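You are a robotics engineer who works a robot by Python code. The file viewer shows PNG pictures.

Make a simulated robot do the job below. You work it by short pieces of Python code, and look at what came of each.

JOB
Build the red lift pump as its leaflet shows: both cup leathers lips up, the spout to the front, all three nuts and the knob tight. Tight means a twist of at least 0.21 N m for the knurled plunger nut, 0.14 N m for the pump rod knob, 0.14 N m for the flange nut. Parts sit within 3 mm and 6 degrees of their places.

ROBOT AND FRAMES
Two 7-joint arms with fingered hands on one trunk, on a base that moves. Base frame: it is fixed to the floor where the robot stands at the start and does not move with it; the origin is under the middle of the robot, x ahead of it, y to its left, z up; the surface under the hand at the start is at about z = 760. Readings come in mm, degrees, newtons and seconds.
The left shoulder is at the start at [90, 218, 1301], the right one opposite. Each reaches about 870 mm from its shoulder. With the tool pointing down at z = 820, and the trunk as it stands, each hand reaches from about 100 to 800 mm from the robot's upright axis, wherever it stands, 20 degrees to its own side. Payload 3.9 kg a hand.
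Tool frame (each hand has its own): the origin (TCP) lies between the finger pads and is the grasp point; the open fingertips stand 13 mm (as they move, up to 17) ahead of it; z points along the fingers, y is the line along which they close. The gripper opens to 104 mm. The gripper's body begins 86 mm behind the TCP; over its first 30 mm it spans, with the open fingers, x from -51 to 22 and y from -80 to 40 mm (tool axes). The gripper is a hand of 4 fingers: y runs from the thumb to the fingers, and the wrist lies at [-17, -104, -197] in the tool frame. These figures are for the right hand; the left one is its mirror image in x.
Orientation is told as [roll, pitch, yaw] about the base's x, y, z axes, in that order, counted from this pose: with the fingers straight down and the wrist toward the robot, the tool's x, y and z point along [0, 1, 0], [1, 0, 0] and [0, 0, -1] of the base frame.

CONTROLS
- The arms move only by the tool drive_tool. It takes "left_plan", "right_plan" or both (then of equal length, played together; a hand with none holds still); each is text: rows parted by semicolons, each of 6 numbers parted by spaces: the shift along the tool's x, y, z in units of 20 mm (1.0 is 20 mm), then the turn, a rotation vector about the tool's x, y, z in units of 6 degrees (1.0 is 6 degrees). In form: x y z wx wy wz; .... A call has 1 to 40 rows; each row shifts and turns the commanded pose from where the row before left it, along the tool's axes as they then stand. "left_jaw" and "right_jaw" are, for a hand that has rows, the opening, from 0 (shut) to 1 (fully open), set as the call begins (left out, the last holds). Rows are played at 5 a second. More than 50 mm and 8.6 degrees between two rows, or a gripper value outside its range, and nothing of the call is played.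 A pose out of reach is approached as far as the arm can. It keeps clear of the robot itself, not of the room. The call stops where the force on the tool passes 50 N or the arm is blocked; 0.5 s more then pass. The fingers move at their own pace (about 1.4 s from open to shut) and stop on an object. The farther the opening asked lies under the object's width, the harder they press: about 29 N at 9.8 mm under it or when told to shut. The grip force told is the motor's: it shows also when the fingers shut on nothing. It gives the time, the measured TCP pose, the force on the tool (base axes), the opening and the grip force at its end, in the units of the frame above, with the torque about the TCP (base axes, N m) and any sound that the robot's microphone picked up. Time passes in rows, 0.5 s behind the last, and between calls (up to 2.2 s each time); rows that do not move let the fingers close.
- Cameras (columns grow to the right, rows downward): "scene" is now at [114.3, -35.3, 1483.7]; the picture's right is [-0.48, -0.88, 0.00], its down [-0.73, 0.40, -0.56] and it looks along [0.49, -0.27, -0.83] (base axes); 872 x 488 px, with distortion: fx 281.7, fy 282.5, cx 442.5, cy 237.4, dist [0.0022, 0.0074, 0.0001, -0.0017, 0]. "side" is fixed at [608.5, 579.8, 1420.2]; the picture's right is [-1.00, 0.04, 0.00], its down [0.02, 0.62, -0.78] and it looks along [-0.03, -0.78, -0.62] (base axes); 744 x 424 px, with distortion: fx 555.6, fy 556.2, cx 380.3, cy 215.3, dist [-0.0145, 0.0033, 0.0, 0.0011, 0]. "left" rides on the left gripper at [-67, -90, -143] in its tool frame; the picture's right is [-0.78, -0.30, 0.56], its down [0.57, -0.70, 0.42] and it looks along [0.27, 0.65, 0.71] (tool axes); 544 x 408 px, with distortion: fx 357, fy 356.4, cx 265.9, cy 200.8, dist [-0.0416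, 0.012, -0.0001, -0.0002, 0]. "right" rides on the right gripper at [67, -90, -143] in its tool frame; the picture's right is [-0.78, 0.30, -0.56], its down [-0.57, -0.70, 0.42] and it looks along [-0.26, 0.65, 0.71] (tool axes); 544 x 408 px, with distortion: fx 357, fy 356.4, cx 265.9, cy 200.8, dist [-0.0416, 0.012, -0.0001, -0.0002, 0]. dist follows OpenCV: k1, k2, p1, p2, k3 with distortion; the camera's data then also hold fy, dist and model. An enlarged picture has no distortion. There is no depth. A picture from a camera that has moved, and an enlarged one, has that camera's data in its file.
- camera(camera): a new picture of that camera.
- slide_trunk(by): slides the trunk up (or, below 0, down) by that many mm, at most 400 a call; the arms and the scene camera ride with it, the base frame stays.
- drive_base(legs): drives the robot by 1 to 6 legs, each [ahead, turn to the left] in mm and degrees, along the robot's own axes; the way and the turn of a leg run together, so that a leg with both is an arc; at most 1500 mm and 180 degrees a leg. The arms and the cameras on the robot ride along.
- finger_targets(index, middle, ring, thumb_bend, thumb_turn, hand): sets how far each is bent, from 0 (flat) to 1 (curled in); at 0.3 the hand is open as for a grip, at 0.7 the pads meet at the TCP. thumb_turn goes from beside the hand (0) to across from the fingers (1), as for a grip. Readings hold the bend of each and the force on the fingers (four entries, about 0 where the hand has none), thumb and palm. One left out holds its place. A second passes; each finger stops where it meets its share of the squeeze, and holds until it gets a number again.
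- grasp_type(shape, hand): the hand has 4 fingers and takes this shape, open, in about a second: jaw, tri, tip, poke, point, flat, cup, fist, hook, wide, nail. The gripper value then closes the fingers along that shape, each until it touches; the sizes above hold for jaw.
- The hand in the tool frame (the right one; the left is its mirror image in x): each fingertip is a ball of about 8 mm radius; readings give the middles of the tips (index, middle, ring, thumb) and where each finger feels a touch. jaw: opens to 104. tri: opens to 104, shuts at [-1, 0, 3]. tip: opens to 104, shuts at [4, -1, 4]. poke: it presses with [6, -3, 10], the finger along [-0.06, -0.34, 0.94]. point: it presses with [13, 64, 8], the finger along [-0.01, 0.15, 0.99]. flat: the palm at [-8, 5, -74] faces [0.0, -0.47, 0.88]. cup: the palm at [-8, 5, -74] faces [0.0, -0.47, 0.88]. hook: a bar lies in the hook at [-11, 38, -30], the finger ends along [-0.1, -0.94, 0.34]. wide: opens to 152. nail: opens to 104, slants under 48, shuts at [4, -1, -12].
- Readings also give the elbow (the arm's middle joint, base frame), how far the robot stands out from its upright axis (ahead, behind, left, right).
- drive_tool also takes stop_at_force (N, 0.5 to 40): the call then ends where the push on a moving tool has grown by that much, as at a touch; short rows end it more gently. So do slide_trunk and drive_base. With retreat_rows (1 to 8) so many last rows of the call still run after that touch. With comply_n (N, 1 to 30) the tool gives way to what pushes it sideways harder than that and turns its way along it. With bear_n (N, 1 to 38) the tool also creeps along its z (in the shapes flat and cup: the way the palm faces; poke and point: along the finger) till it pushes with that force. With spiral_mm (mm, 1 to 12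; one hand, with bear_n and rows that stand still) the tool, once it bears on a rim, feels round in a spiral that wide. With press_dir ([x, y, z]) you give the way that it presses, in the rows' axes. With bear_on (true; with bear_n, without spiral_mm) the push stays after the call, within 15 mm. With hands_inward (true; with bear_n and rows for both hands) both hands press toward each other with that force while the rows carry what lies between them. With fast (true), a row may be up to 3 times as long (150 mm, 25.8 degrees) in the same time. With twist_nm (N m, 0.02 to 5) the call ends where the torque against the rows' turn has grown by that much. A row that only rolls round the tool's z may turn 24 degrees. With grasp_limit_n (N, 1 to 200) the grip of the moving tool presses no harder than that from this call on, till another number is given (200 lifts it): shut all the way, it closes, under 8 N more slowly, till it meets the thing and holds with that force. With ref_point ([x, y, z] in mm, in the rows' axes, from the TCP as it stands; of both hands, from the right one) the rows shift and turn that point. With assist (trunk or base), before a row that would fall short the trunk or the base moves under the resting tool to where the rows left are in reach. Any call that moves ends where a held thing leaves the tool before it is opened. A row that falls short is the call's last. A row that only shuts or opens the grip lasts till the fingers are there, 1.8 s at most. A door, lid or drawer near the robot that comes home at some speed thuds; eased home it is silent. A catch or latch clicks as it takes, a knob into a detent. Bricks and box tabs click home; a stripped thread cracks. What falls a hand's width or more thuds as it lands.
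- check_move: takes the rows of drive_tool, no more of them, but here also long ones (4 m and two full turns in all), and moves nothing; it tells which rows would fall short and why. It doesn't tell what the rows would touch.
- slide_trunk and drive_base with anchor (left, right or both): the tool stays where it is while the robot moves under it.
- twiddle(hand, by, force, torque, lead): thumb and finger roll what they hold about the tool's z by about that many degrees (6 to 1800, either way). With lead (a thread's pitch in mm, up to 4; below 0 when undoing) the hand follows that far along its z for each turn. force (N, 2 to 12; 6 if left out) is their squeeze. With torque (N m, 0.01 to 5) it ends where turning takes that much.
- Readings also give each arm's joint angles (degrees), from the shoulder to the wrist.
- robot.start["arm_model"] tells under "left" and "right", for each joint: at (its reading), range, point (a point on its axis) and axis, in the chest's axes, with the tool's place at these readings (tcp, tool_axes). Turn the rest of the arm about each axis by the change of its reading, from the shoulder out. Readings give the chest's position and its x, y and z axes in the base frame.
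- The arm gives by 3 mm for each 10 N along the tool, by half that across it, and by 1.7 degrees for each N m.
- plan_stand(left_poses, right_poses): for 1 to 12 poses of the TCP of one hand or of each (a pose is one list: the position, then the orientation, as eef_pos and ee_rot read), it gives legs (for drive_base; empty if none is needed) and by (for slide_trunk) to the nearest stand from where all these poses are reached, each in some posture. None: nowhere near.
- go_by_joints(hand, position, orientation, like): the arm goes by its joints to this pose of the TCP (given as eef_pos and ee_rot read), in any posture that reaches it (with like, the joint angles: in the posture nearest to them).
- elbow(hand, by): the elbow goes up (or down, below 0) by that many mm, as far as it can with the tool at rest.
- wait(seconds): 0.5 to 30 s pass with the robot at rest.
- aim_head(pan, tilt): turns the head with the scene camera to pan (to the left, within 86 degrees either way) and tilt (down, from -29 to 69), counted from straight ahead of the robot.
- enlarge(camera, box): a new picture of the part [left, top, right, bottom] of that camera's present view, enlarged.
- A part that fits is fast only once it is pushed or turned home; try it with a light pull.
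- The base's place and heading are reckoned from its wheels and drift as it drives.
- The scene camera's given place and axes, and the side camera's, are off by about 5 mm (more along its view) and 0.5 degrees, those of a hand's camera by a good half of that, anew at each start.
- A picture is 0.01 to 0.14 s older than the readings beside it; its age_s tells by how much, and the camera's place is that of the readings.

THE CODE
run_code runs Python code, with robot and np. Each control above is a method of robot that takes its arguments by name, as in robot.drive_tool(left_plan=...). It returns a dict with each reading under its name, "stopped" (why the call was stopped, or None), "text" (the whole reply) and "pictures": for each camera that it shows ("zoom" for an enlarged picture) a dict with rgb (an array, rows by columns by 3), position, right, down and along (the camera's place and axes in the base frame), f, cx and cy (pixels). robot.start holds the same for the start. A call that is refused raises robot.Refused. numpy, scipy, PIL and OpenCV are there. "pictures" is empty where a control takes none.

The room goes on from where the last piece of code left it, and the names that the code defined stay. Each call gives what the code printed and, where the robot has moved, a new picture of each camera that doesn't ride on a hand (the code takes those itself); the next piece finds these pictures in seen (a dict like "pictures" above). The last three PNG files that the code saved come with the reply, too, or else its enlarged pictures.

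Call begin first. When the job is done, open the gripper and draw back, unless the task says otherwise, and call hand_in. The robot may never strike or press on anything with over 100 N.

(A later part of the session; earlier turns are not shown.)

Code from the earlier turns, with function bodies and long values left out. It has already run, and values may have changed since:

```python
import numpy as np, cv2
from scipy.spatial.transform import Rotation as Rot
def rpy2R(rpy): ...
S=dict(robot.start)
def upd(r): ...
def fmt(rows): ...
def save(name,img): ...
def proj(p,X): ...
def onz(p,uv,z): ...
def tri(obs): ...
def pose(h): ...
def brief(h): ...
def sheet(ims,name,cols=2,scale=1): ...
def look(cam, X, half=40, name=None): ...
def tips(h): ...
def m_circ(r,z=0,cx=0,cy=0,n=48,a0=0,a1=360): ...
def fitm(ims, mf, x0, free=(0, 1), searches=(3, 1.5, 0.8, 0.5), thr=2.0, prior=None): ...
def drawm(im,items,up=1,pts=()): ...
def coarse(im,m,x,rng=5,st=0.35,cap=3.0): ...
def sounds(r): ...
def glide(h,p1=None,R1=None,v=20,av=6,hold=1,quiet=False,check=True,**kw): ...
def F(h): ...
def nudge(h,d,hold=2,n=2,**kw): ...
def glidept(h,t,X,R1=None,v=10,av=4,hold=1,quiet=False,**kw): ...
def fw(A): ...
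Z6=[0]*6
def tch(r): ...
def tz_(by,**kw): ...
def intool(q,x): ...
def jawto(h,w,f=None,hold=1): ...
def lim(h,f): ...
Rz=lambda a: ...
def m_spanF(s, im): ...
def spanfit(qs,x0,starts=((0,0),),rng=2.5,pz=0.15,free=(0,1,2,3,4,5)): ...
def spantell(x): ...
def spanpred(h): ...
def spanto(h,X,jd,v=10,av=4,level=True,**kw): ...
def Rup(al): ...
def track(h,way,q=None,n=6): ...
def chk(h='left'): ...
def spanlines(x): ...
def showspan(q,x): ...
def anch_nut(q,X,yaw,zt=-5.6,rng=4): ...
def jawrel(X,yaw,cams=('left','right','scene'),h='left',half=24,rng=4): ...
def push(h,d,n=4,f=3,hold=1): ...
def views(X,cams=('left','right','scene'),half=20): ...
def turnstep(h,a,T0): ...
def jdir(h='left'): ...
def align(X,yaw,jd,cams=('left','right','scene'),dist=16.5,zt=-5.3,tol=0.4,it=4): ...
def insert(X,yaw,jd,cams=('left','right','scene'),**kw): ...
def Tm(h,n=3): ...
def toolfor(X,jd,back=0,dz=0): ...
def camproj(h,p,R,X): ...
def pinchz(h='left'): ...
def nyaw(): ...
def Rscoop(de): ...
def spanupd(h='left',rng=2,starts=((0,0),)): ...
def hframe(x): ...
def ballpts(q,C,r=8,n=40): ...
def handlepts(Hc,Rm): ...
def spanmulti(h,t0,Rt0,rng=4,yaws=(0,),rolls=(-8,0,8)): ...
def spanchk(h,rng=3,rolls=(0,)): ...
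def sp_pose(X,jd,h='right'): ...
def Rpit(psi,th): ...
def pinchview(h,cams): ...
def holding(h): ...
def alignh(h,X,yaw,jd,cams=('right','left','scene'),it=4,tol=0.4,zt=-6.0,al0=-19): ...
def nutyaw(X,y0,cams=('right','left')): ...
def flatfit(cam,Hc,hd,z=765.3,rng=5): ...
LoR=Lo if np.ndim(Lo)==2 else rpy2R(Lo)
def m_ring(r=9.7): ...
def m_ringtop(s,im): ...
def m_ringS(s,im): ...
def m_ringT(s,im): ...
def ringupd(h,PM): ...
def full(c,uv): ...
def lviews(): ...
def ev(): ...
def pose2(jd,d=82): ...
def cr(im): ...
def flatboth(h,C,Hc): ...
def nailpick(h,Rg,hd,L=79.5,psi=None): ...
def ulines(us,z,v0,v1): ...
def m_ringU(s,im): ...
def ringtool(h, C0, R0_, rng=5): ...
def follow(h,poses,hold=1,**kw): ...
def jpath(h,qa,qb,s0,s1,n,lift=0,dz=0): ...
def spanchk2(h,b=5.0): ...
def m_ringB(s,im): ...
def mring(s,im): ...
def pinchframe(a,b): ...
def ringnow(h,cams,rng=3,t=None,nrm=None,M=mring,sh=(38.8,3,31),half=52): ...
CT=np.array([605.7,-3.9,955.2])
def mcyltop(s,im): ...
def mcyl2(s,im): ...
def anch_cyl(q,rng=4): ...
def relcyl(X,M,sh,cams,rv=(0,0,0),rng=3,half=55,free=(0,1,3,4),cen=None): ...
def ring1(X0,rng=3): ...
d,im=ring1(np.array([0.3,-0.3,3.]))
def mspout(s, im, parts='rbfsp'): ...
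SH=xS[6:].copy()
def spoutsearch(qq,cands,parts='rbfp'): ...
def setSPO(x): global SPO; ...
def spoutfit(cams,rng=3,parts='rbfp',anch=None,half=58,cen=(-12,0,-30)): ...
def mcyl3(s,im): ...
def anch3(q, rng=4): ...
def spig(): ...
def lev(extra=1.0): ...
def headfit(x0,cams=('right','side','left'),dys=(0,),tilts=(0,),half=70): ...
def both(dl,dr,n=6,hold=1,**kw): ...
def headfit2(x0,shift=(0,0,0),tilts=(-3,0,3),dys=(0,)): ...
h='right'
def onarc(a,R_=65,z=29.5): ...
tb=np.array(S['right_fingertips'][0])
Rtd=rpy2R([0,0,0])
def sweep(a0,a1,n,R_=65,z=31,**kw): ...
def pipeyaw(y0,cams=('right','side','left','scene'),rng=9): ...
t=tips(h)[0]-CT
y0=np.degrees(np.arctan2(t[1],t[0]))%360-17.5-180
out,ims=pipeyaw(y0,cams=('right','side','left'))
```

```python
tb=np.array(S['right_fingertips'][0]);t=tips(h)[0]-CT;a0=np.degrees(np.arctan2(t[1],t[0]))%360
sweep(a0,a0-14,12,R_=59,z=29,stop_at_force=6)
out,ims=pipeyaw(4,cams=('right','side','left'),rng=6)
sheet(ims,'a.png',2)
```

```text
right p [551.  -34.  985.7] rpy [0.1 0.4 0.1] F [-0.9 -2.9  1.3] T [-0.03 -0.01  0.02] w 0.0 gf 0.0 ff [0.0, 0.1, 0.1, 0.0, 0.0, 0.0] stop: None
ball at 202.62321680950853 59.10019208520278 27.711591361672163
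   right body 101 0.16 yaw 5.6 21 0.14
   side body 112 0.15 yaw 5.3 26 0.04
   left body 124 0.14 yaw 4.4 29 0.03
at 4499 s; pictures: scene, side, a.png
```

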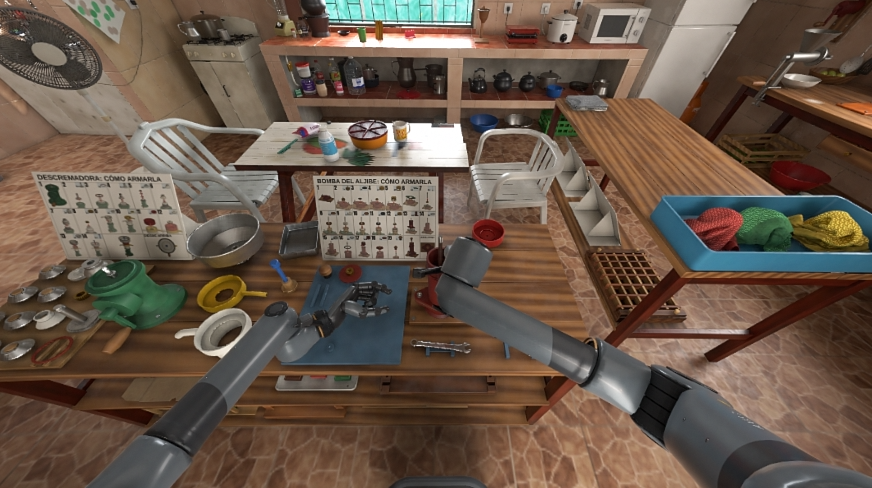

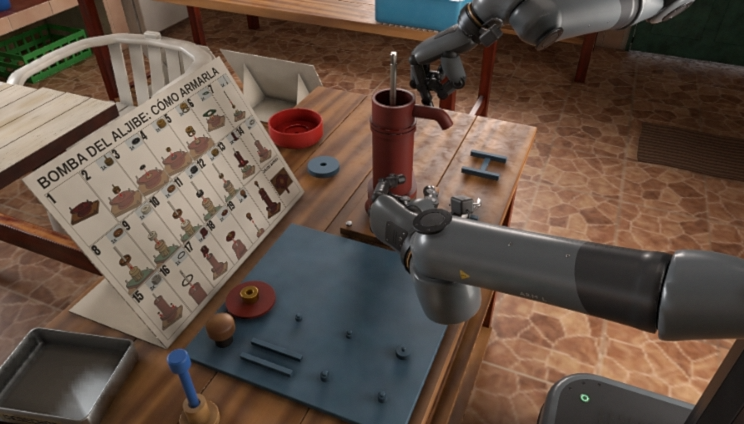

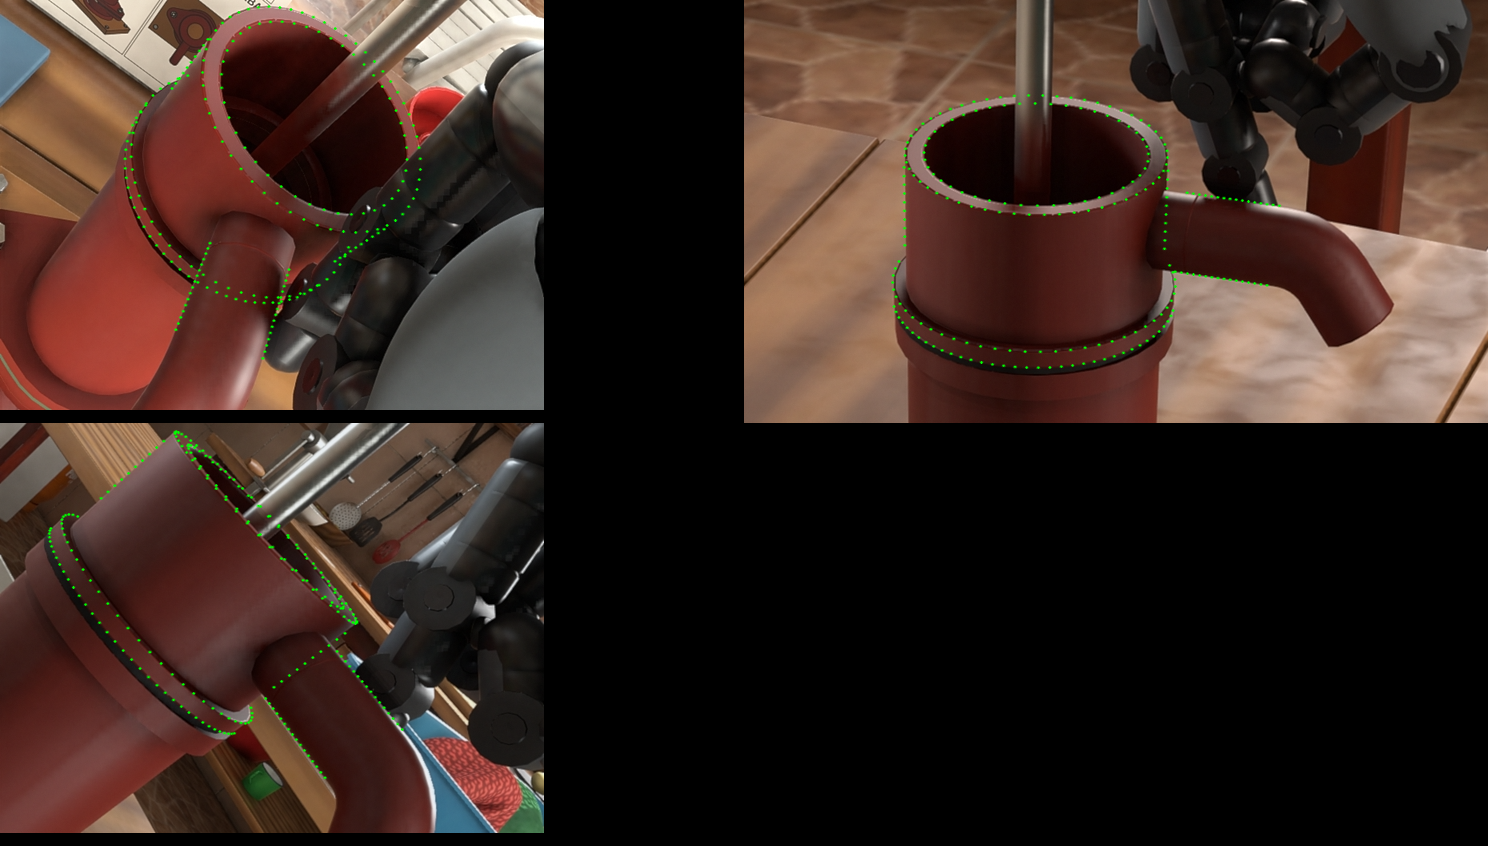

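```python
r=push(h,fw(100)*4.3,n=8,f=6,hold=2)
out,ims=pipeyaw(1,cams=('right','side','left'),rng=4.5)
if np.mean(out)>1.3:
    r=push(h,fw(95)*(np.mean(out)-0.4),n=5,f=6,hold=2);out,ims=pipeyaw(0.5,cams=('right','side','left'),rng=4.5)
nudge(h,[-3,-12,0],hold=0,n=4)
p,R=pose(h);glide(h,p+[0,-40,50],v=10,hold=0)
glide(h,(600,-190,1060),[0,0,45],v=15,hold=2)
out,ims=pipeyaw(0,cams=('right','side','left','scene'),rng=4.5)
sheet(ims,'a.png',2)
```

```text
right p [549.5 -29.5 985.8] rpy [0.1 0.4 0. ] F [-0.2 -1.  -0.2] T [0.01 0.02 0.02] w 0.0 gf 0.0 ff [0.0, 0.1, 0.0, 0.0, 0.0, 0.0] stop: None
   right body 90 0.16 yaw 2.1 26 0.11
   side body 112 0.16 yaw 1.5 27 0.06
   left body 124 0.14 yaw 0.7 30 0.04
right p [549.  -30.  986.2] rpy [0.1 0.4 0. ] F [-1.5 -1.6  0.1] T [-0.02  0.05  0.  ] w 0.0 gf 0.0 ff [0.0, 0.1, 0.0, 0.1, 0.0, 0.0] stop: None
   right body 88 0.17 yaw 0.4 28 0.08
   side body 116 0.16 yaw 0.2 27 0.06
   left body 129 0.14 yaw -0.5 31 0.05
right p [ 547.   -81.2 1036.8] rpy [ 0.   0.4 -0. ] F [-0.2  0.6  1. ] T [ 0.01 -0.02 -0.01] w 0.0 gf 0.0 ff [0.0, 0.0, 0.1, 0.1, 0.1, 0.0] stop: None
right p [ 599.3 -190.1 1060.8] rpy [-0.  -0.2 44.9] F [-1.2 -0.2 -0.4] T [-0.04  0.01 -0.01] w 0.0 gf 0.0 ff [0.1, 0.1, 0.1, 0.1, 0.1, 0.1] stop: None
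   right body 124 0.12 yaw 0.5 32 0.06
   side body 109 0.16 yaw 0.1 16 0.13
   left body 118 0.16 yaw -0.6 32 0.06
   scene body 125 0.12 yaw 0.0 16 0.03
at 4512 s; pictures: scene, side, a.png
```

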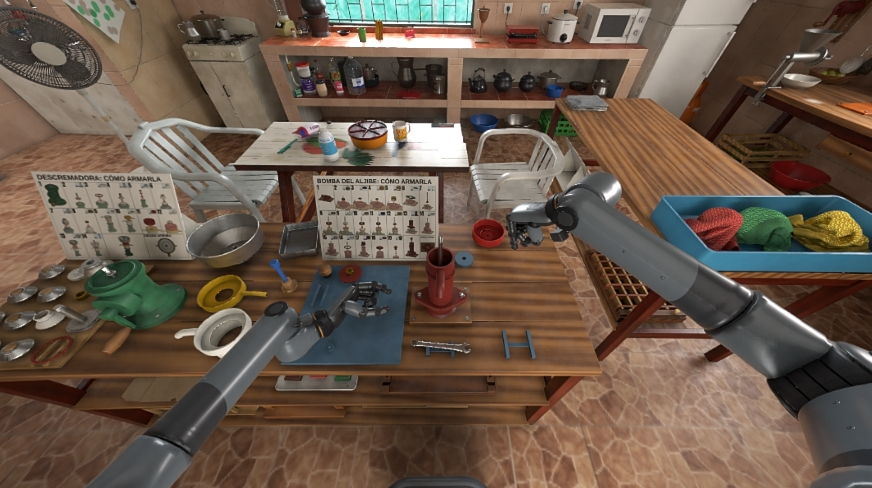

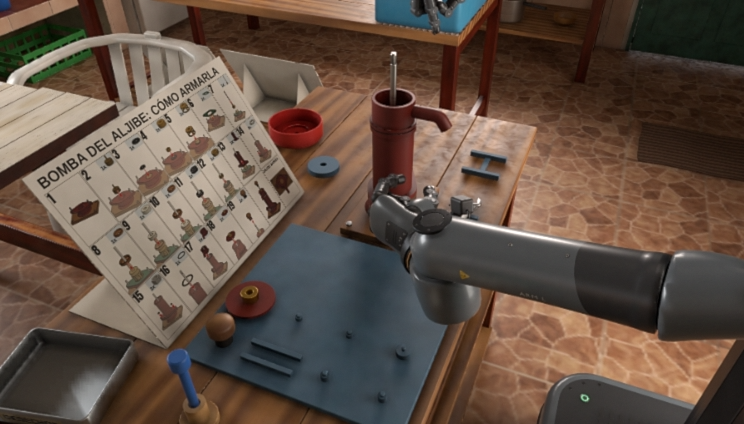

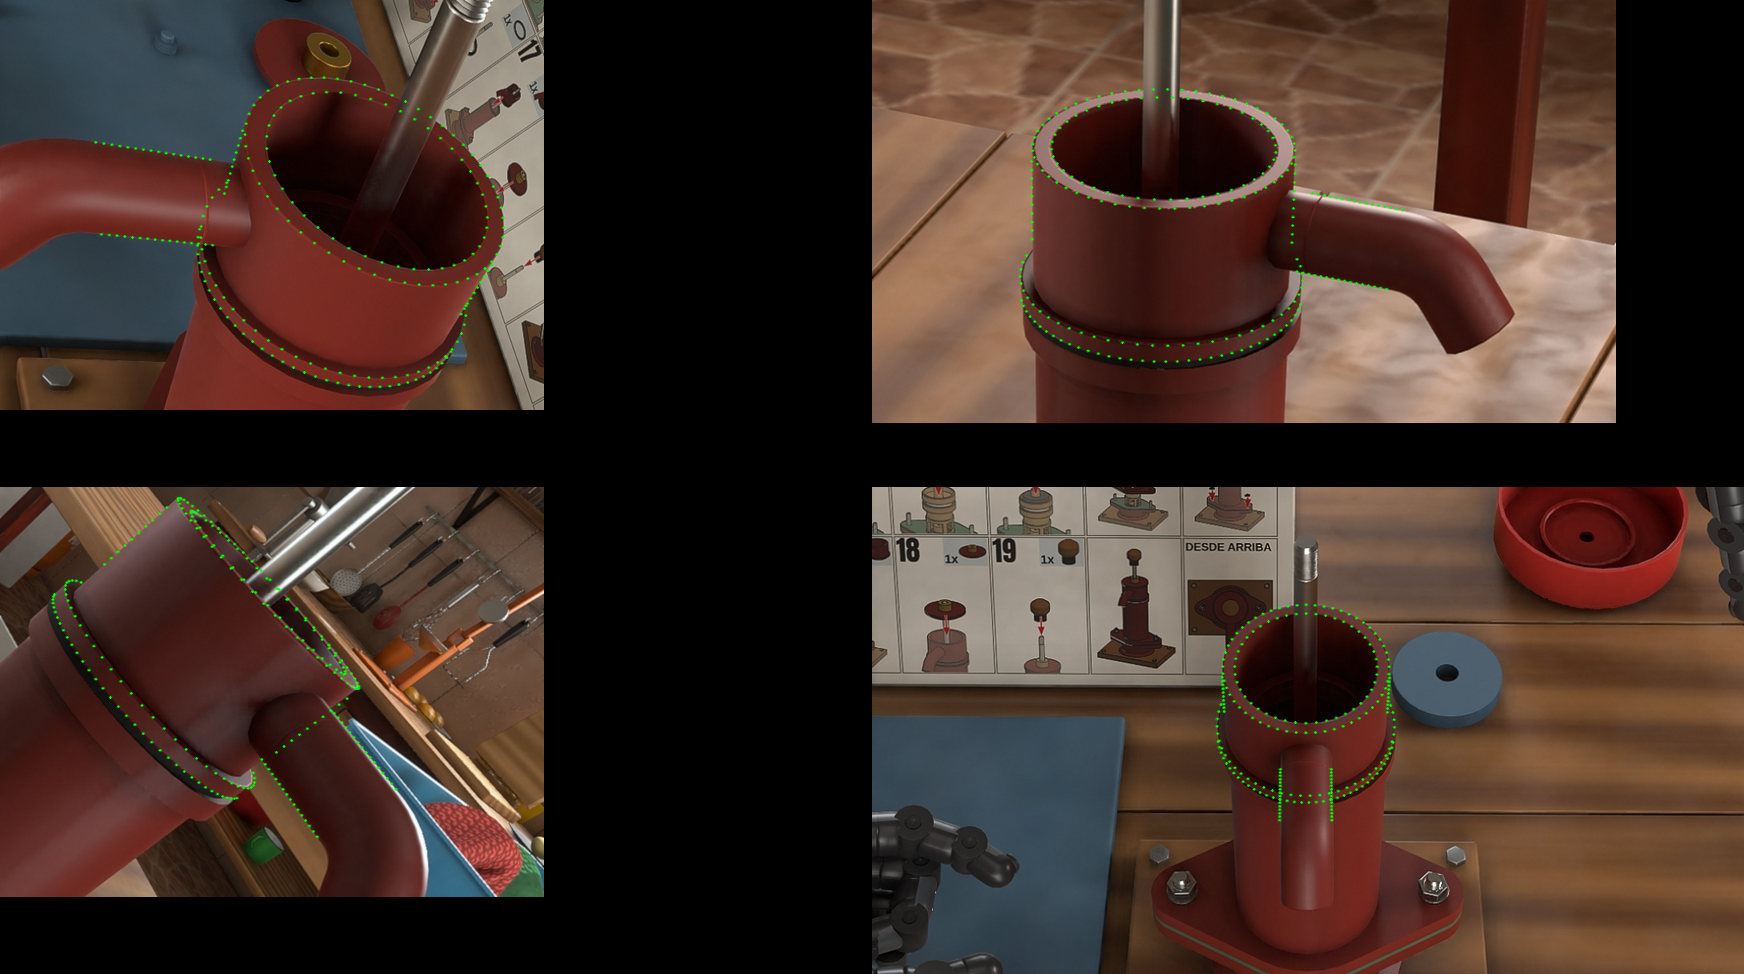

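```python
h='left'
upd(robot.grasp_type(shape='tri',hand=h));jawto(h,0.42,hold=2)
glide(h,(540,250,970),Rz(-10)@LoR,v=20,hold=0)
glide(h,(640,300,930),[0,0,0],v=20,hold=0)
glide(h,(680,325,850),[0,0,0],v=12,hold=2)
LC=np.array([721.2,304,794.8])
qs=[look(c,LC+[0,0,-12],42) for c in ('left','side','scene')]
sheet([robot.camera(camera='left')['pictures']['left']['rgb']]+[q['rgb'] for q in qs],'a.png',2)
```

```text
left p [542.1 250.4 970.3] rpy [-80.3   0.3   2. ] F [0.1 0.1 0.6] T [-0.02 -0.03  0.01] w 43.0 gf 0.0 ff [0.0, 0.1, 0.0, 0.0, 0.1, 0.1] stop: None
left p [639.  299.3 930.8] rpy [ 0.  -0.1  0.2] F [ 0.2  0.8 -0.1] T [-0.01  0.03 -0.01] w 43.0 gf 0.0 ff [0.0, 0.0, 0.1, 0.0, 0.1, 0.0] stop: None
left p [679.4 325.6 848.3] rpy [ 0.  -0.1  0.2] F [-0.3 -0.1  0.9] T [-0.01  0.04  0.01] w 43.0 gf 0.0 ff [0.0, 0.1, 0.0, 0.0, 0.0, 0.0] stop: None
at 4525 s; pictures: scene, side, a.png
```

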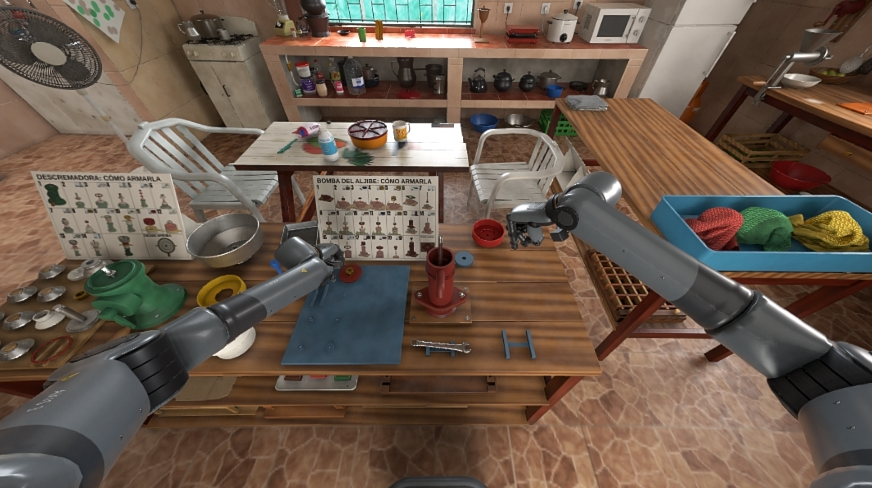

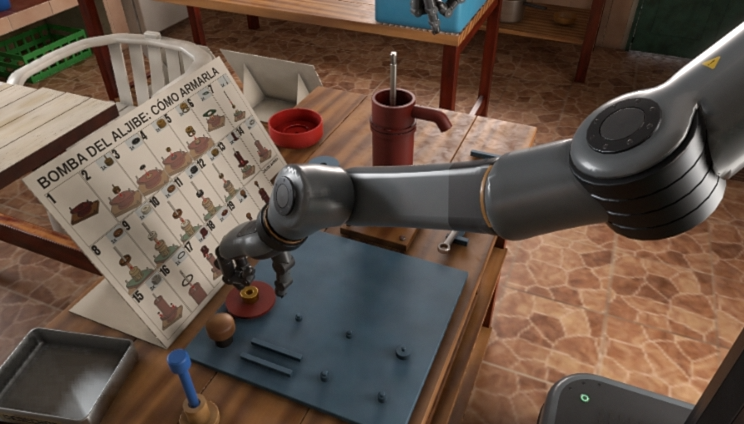

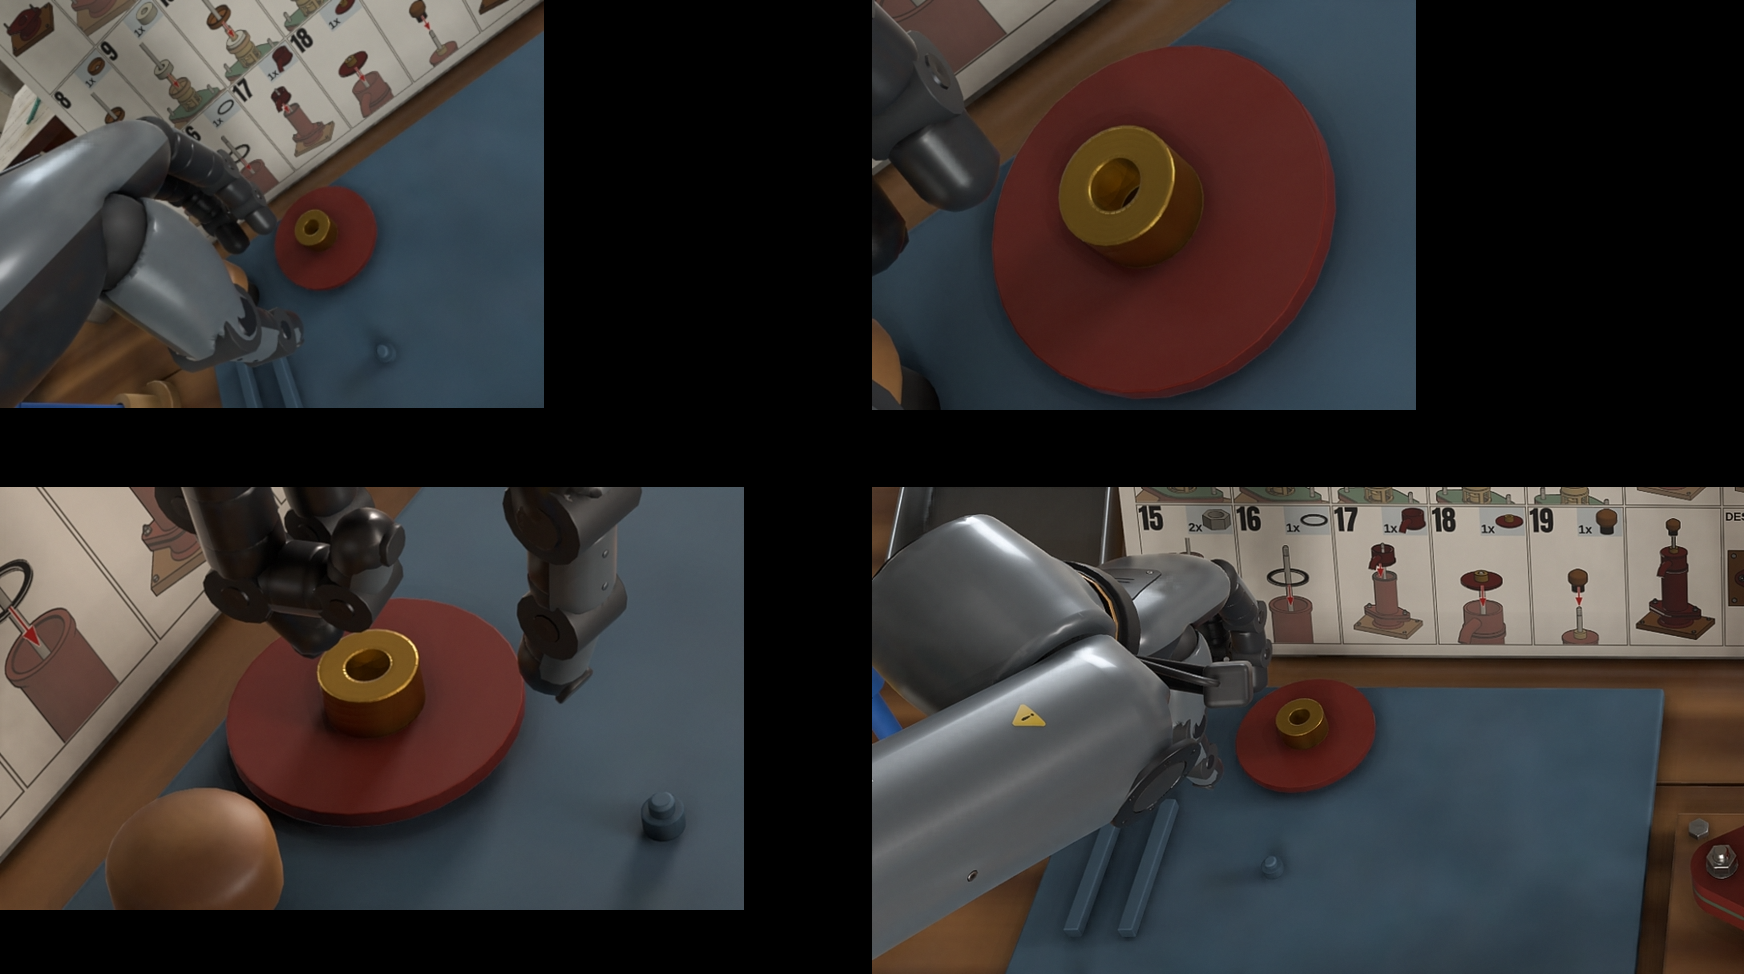

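```python
def mlid(s,im,parts='hd'):
    rh,ri,zd,rd,zb=s
    v=mlid.R.T@(im['position']-mlid.at);a=np.degrees(np.arctan2(v[1],v[0]));o=[]
    if 'h' in parts:
        o+=[m_circ(rh-0.4,n=40),m_circ(ri,n=24),m_circ(rh,zd,n=16,a0=a-75,a1=a+75)]
    if 'd' in parts: o+=[m_circ(rd-0.2,zd,n=64),m_circ(rd,zb,n=30,a0=a-70,a1=a+70)]
    return np.vstack(o)
mlid.at=LC;mlid.R=np.eye(3);sh0=[13.2,5.3,-12,38,-17];obs=[]
for q in qs:
    M=lambda s,im:mlid(s,im,'h')
    x,n,m=fitm([q],M,coarse(q,M,np.r_[LC,0,0,0,sh0],4,st=0.25),free=(0,1,6,7,8),searches=(1,.7,.4,.3));print(x[[0,1,2,6,7,8]].round(1),n,m);obs.append((q,proj(q,x[:3])))
LC,e=tri(obs);print(LC,e);qa=[]
for q,uv in obs:
    q2=dict(q);q2['position']=q['position']+(LC-onz(q,uv,LC[2]));qa.append(q2)
x,n,m=fitm(qa,mlid,np.r_[LC,0,0,0,sh0],free=(6,7,8,9,10),searches=(2,1.2,.8,.5,.3));print(x.round(1),n,m);LH=x[6:].copy()
sheet([drawm(q,[(mlid,x)]) for q in qa],'a.png',2)
```

```text
[721.6 305.3 794.8  13.4   5.6 -12.5] 73 0.08
[721.  303.6 794.8  13.4   5.6 -13.3] 63 0.04
[721.1 305.1 794.8  13.6   5.4 -12.8] 55 0.1
[720.18 304.74 796.26] [0.35, 0.12, 0.24]
[720.2 304.7 796.3   0.    0.    0.   13.4   5.6 -14.   38.2 -18.6] 346 0.12
at 4525 s; pictures: a.png
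```

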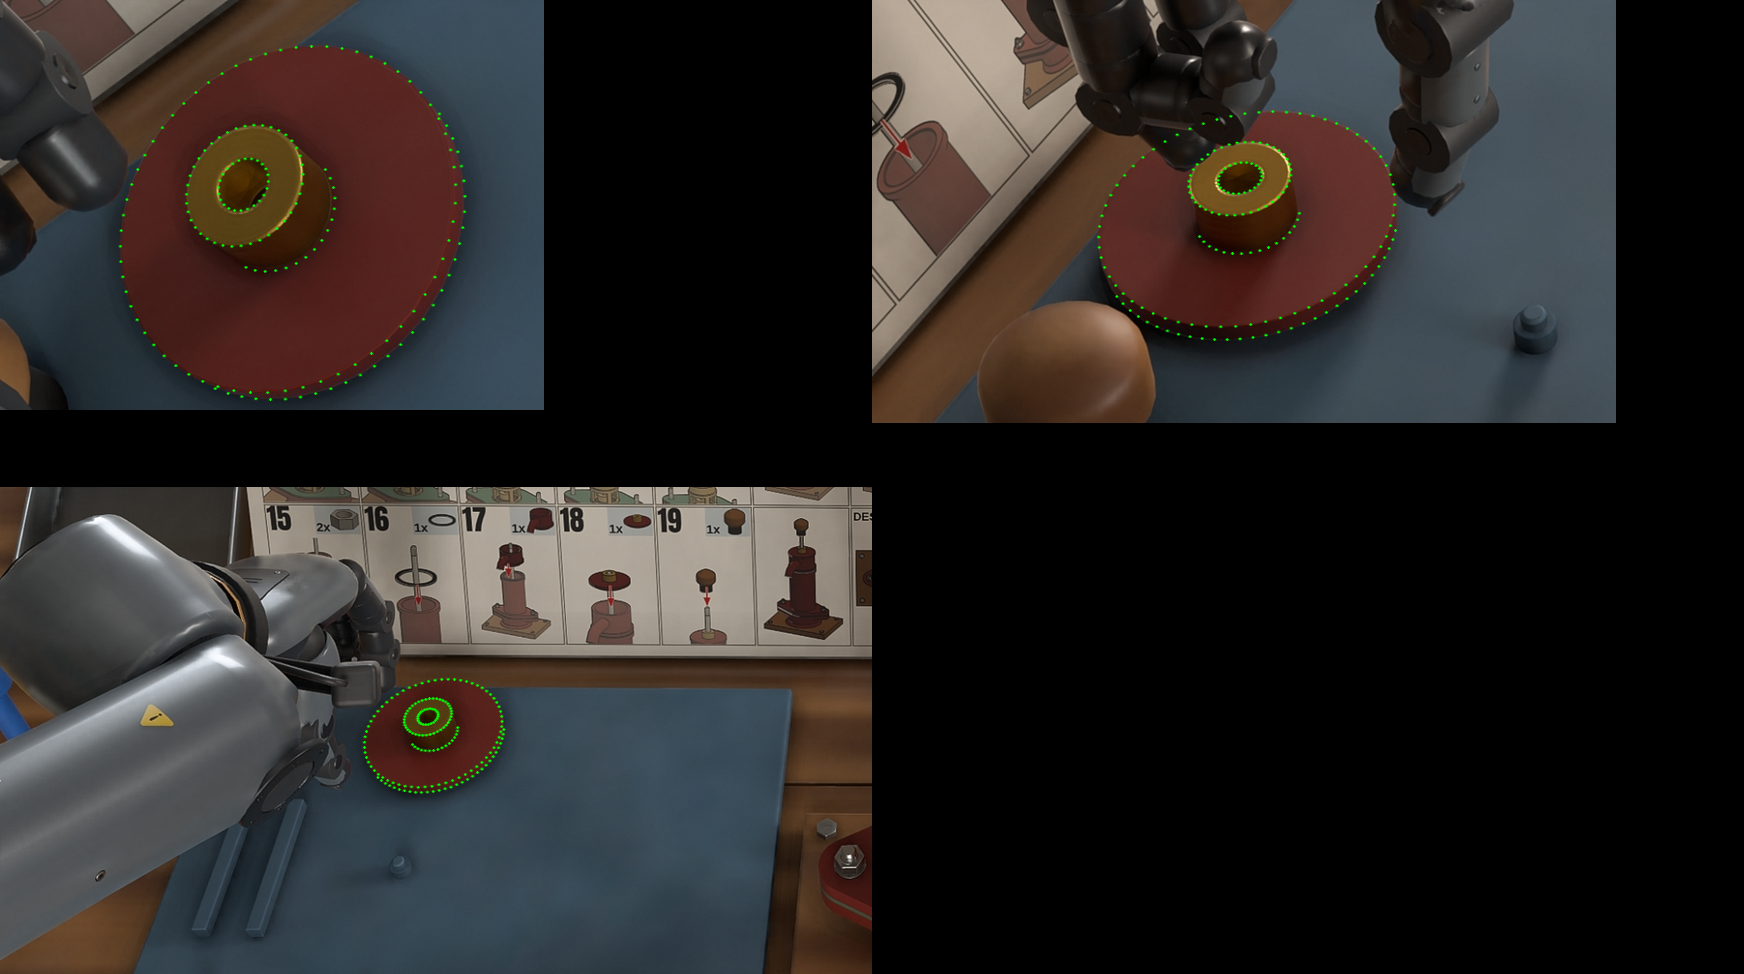

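```python
tcL=np.array([-0.9,-0.9,3.5]);Rtd=rpy2R([0,0,0])
jawto(h,0.38,hold=2)
glidept(h,tcL,LC+[0,0,22],Rtd,v=8,hold=2)
glidept(h,tcL,LC+[0,0,5],Rtd,v=4,hold=2,stop_at_force=2.5)
def lidown(X,rv=(0,0,0),free=(0,1),rng=3):
    q=look(h,X+[0,0,-10],46);mlid.at=X;mlid.R=Rot.from_rotvec(np.radians(rv)).as_matrix()
    x,n,m=fitm([q],mlid,coarse(q,mlid,np.r_[X,rv,LH],rng,st=0.25),free=free,searches=(1.2,.8,.5,.3));t=intool(q,x);print('  lid',x[:6].round(1),n,m,'in tool',t[0].round(1),t[1][:,2].round(3));return x,t,drawm(q,[(mlid,x)])
x,t,im=lidown(LC);print((tips(h)-x[:3]).round(1))
save('a.png',im)
```

```text
at [720.6 303.4 820.3] F [-0.1 -0.2 -0.2] [50.1, 22.4, -62.8, 23.2, 61.1, -21.8, 16.7] 
left hand would fall short: row 1 (row 1: the arm is stretched; short by 18.0 mm and 0.0 degrees; the last pose is in reach with the trunk moved by -150.0 mm; with assist the robot looks for a place from which the rows are in reach)
Traceback (most recent call last):
  File "code677", line 4, in <module>
    glidept(h,tcL,LC+[0,0,5],Rtd,v=4,hold=2,stop_at_force=2.5)
    ~~~~~~~^^^^^^^^^^^^^^^^^^^^^^^^^^^^^^^^^^^^^^^^^^^^^^^^^^^
  File "code223", line 5, in glidept
    if not ok(h,np.array(X,float)-R1@t,R1): raise RuntimeError('not in reach')
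                                            ^^^^^^^^^^^^^^^^^^^^^^^^^^^^^^^^^^
RuntimeError: not in reach
at 4529 s; pictures: scene, side
```

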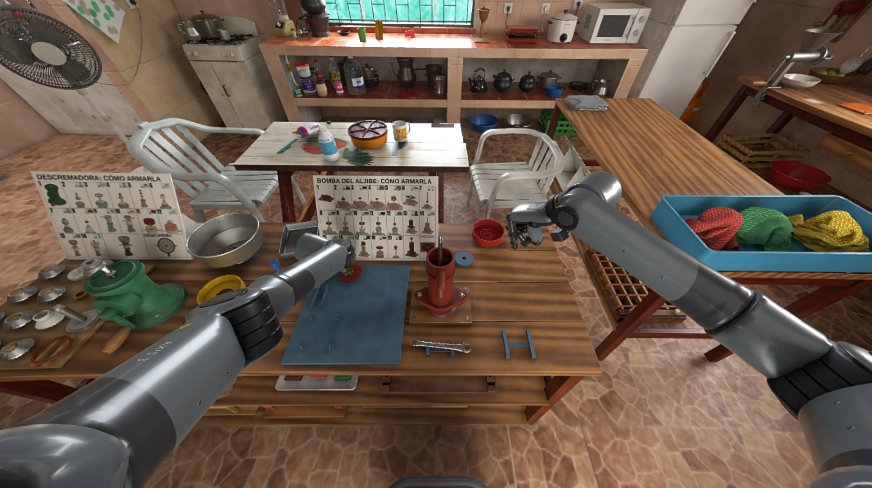

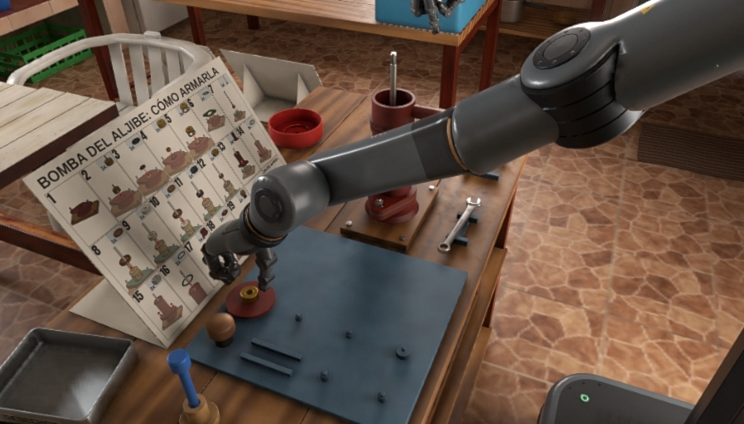

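```python
p,R=pose(h);glide(h,p+[0,0,15],v=6)
tz_(-110,anchor='left');brief(h);brief('right');print(S['left_joint angles'],S['chest position'])
glidept(h,tcL,LC+[0,0,18],Rtd,v=6,hold=2)
glidept(h,tcL,LC+[0,0,5],Rtd,v=4,hold=2,stop_at_force=2.5)
def lidown(X,rv=(0,0,0),free=(0,1),rng=3):
    q=look(h,X+[0,0,-10],46);mlid.at=X;mlid.R=Rot.from_rotvec(np.radians(rv)).as_matrix()
    x,n,m=fitm([q],mlid,coarse(q,mlid,np.r_[X,rv,LH],rng,st=0.25),free=free,searches=(1.2,.8,.5,.3));t=intool(q,x);print('  lid',x[:6].round(1),n,m,'in tool',t[0].round(1),t[1][:,2].round(3));return x,t,drawm(q,[(mlid,x)])
x,t,im=lidown(LC);print((tips(h)-x[:3]).round(1))
save('a.png',im)
```

```text
left p [721.8 304.3 839.6] rpy [-0.1  0.  -0.4] F [ 0.1 -0.1 -0.2] T [-0.04 -0.01  0.  ] w 38.3 gf 0.1 ff [0.0, 0.0, 0.0, 0.0, 0.0, 0.0] stop: None
left p [721.9 304.  840. ] rpy [-0.1  0.  -0.4] F [ 0.8  0.8 -0.7] T [0.01 0.   0.01] w 38.3 gf 0.1 ff [0.1, 0.0, 0.1, 0.0, 0.0, 0.0] stop: None
right p [ 601.  -188.7  950.8] rpy [-0.  -0.2 44.9] F [-0.8 -0.4  0.6] T [-0.01 -0.05 -0.02] w 0.0 gf 0.0 ff [0.0, 0.0, 0.0, 0.0, 0.0, 0.0] stop: None
[35.5, 30.2, -25.7, 62.5, 29.7, -51.3, 19.4] [-0.1, 0.4, 1250.7]
  at [719.8 307.4 810. ] F [ 0.  -0.1 -0.3] [35.6, 28.8, -26.4, 58.4, 29.2, -48.0, 19.1] 
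  at [720.1 304.8 803.3] F [-0.   0.3  0.1] [35.9, 27.8, -27.1, 56.7, 28.2, -46.9, 19.5] 
  lid [722.  304.5 796.3   0.    0.    0. ] 117 0.12 in tool [-1.1  0.4 10.7] [ 0.01 -0.   -1.  ]
[[ 26.9  -8.    6.5]
 [ 27.   12.4   6.5]
 [ -8.4  30.6  64.9]
 [-28.9   1.2   7.9]]
at 4535 s; pictures: scene, side, a.png
```

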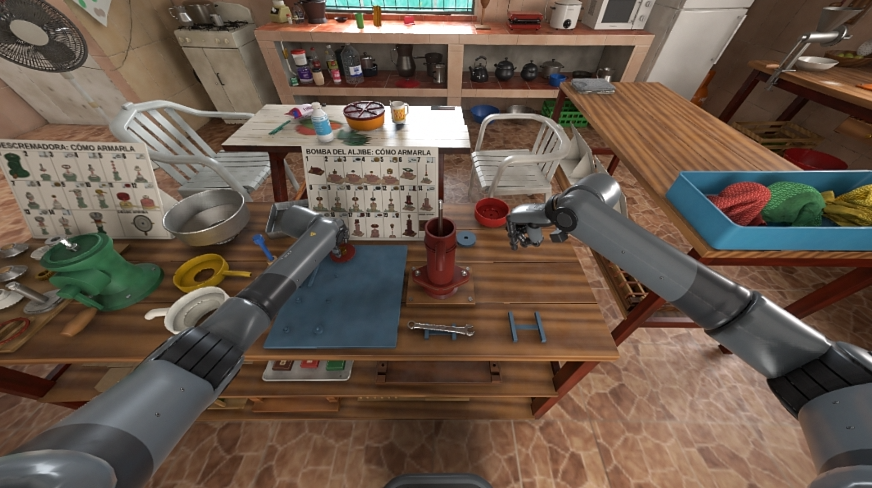

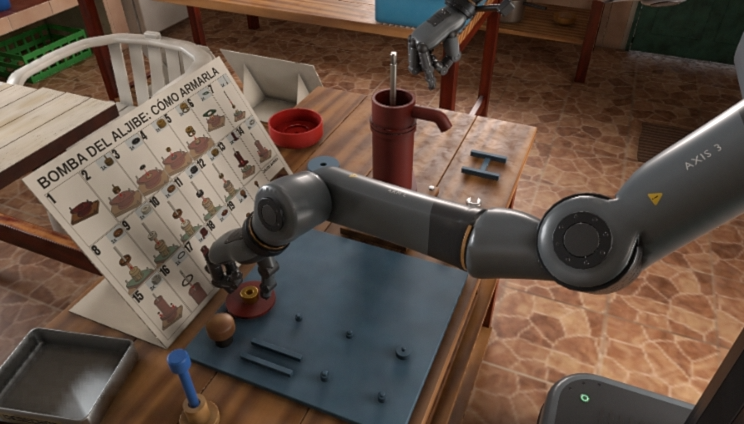

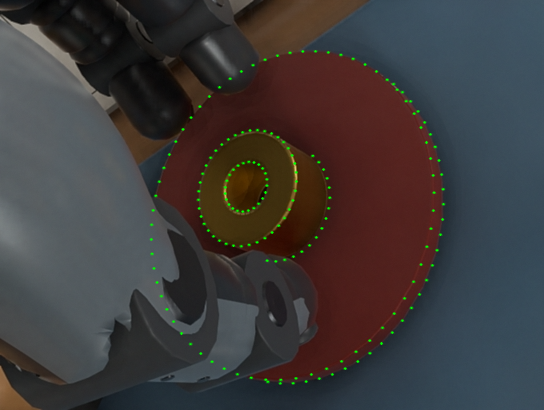

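```python
tcL=np.array([0.9,-0.9,3.5])
nudge(h,[1.2,-2.0,-3],hold=1,n=3)
r=push(h,[0,0,-10],n=12,f=1.5,hold=1)
x,t,im=lidown(LC);print((tips(h)-x[:3]).round(1))
if F(h)[2]>1: nudge(h,[0,0,0.6],hold=1)
jawto(h,0.05,f=4,hold=6);brief(h);print(tch(S))
x,t,im=lidown(LC);print((tips(h)-x[:3]).round(1))
save('a.png',im)
```

```text
left p [722.2 302.7 794.9] rpy [0.4 0.  0.2] F [-0.4 -0.4  0. ] T [ 0.01 -0.01  0.04] w 38.3 gf 0.0 ff [0.1, 0.1, 0.0, 0.0, 0.3, 0.0] stop: None
  lid [719.9 304.2 796.3   0.    0.    0. ] 76 0.17 in tool [ 0.9 -0.7 -2.4] [ 0.01 -0.   -1.  ]
[[ 30.2 -10.6  -5.3]
 [ 30.3   9.8  -5.4]
 [ -5.2  28.   52.9]
 [-25.6  -1.4  -4.1]]
left p [722.1 302.1 794.1] rpy [0.3 0.  0.1] F [ 1.4 -0.5  2.5] T [-0.03 -0.03  0.01] w 16.9 gf 3.8 ff [4.7, 2.9, 0.0, 0.0, 4.8, 0.0] stop: None
['left_touch: [[-8.1, 12.5, 8.7], [10.3, 10.6, 3.8], -, [2.3, -13.2, 2.1]]']
  lid [719.8 304.2 796.3   0.    0.    0. ] 76 0.16 in tool [ 1.6 -1.3 -2.3] [ 0.01  0.   -1.  ]
[[ 17.3  -9.9  -6.7]
 [ 19.3  10.   -5.9]
 [ -4.8  28.3  57. ]
 [-16.5  -2.3  -5.3]]
at 4540 s; pictures: scene, side, a.png
```

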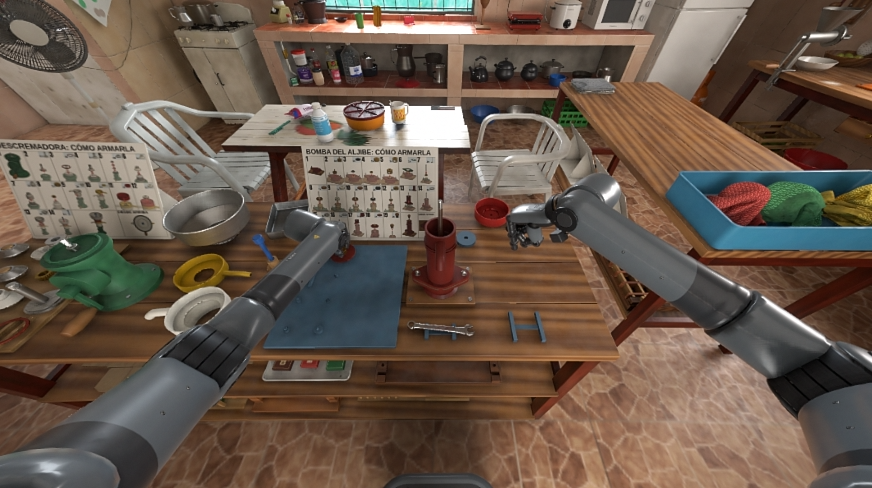

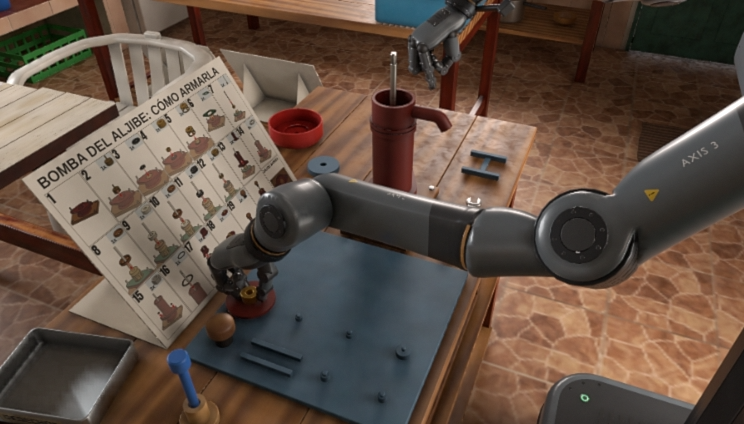

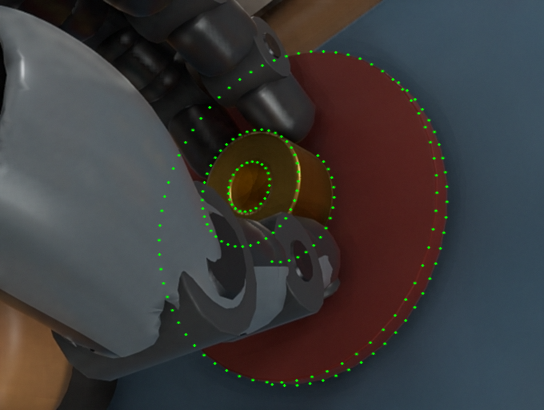

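```python
lim(h,7);lim(h,11);brief(h);print(tch(S))
LT=t
p,R=pose(h);glide(h,p+[0,0,28],v=3,hold=3);print(tch(S),Tm(h,1)[1])
def lidfit(cams,rng=3,half=48,anch=None):
    p,R=pose(h);X=p+R@LT[0];Rm=R@LT[1];n_=Rm[:,2];rv=np.degrees(np.cross([0,0,1.],n_));mlid.at=X;mlid.R=Rot.from_rotvec(np.radians(rv)).as_matrix();obs=[];ims=[];xs=[]
    for c in cams:
        q=look(c,X+[0,0,-14],half)
        if anch is not None: q=anch(q)
        x,n,m=fitm([q],mlid,coarse(q,mlid,np.r_[X,rv,LH],rng,st=0.25),free=(0,1,3,4),searches=(1.2,.8,.5,.3));print('  ',c,q.get('fit',''),x[:5].round(1),n,m,intool(q,x)[0].round(1) if c==h else '')
        obs.append((q,proj(q,x[:3])));ims.append(drawm(q,[(mlid,x)]));xs.append(x)
    Y,e=tri(obs);print('  tri',Y.round(1),e,'pred',X.round(1),rv.round(1));return Y,xs,ims
Y,xs,ims=lidfit(('left','side'))
sheet(ims,'a.png',2)
```

```text
left p [721.7 302.1 793.9] rpy [0.3 0.1 0.1] F [ 0.2 -0.5  2.4] T [ 0.02 -0.02  0.  ] w 15.6 gf 11.5 ff [6.2, 6.9, 0.0, 0.0, 12.3, 0.0] stop: None
['left_touch: [[-5.6, 10.9, 4.8], [10.2, 12.1, 4.5], -, [1.0, -13.0, 4.4]]']
left p [723.4 302.9 821.4] rpy [ 0.4  0.1 -0. ] F [-0.4 -0.1 -3. ] T [-0.05  0.02  0.03] w 14.2 gf 11.7 ff [4.8, 7.1, 0.0, 0.0, 10.8, 0.0] stop: None
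['left_touch: [[-4.3, 10.9, 4.8], [9.7, 12.0, 3.7], -, [1.4, -11.5, 2.9]]'] [ 0.01  0.23 -3.26]
   left  [721.9 305.6 823.9   2.4  -1.6] 86 0.1 [ 1.7 -1.2 -2.5]
   side  [719.3 307.1 823.9  -0.4  -0.4] 103 0.09 
  tri [721.3 305.8 822.8] [1.06, 1.06] pred [722.1 304.5 823.9] [ 0.1  0.2 -0. ]
at 4546 s; pictures: scene, side, a.png
```

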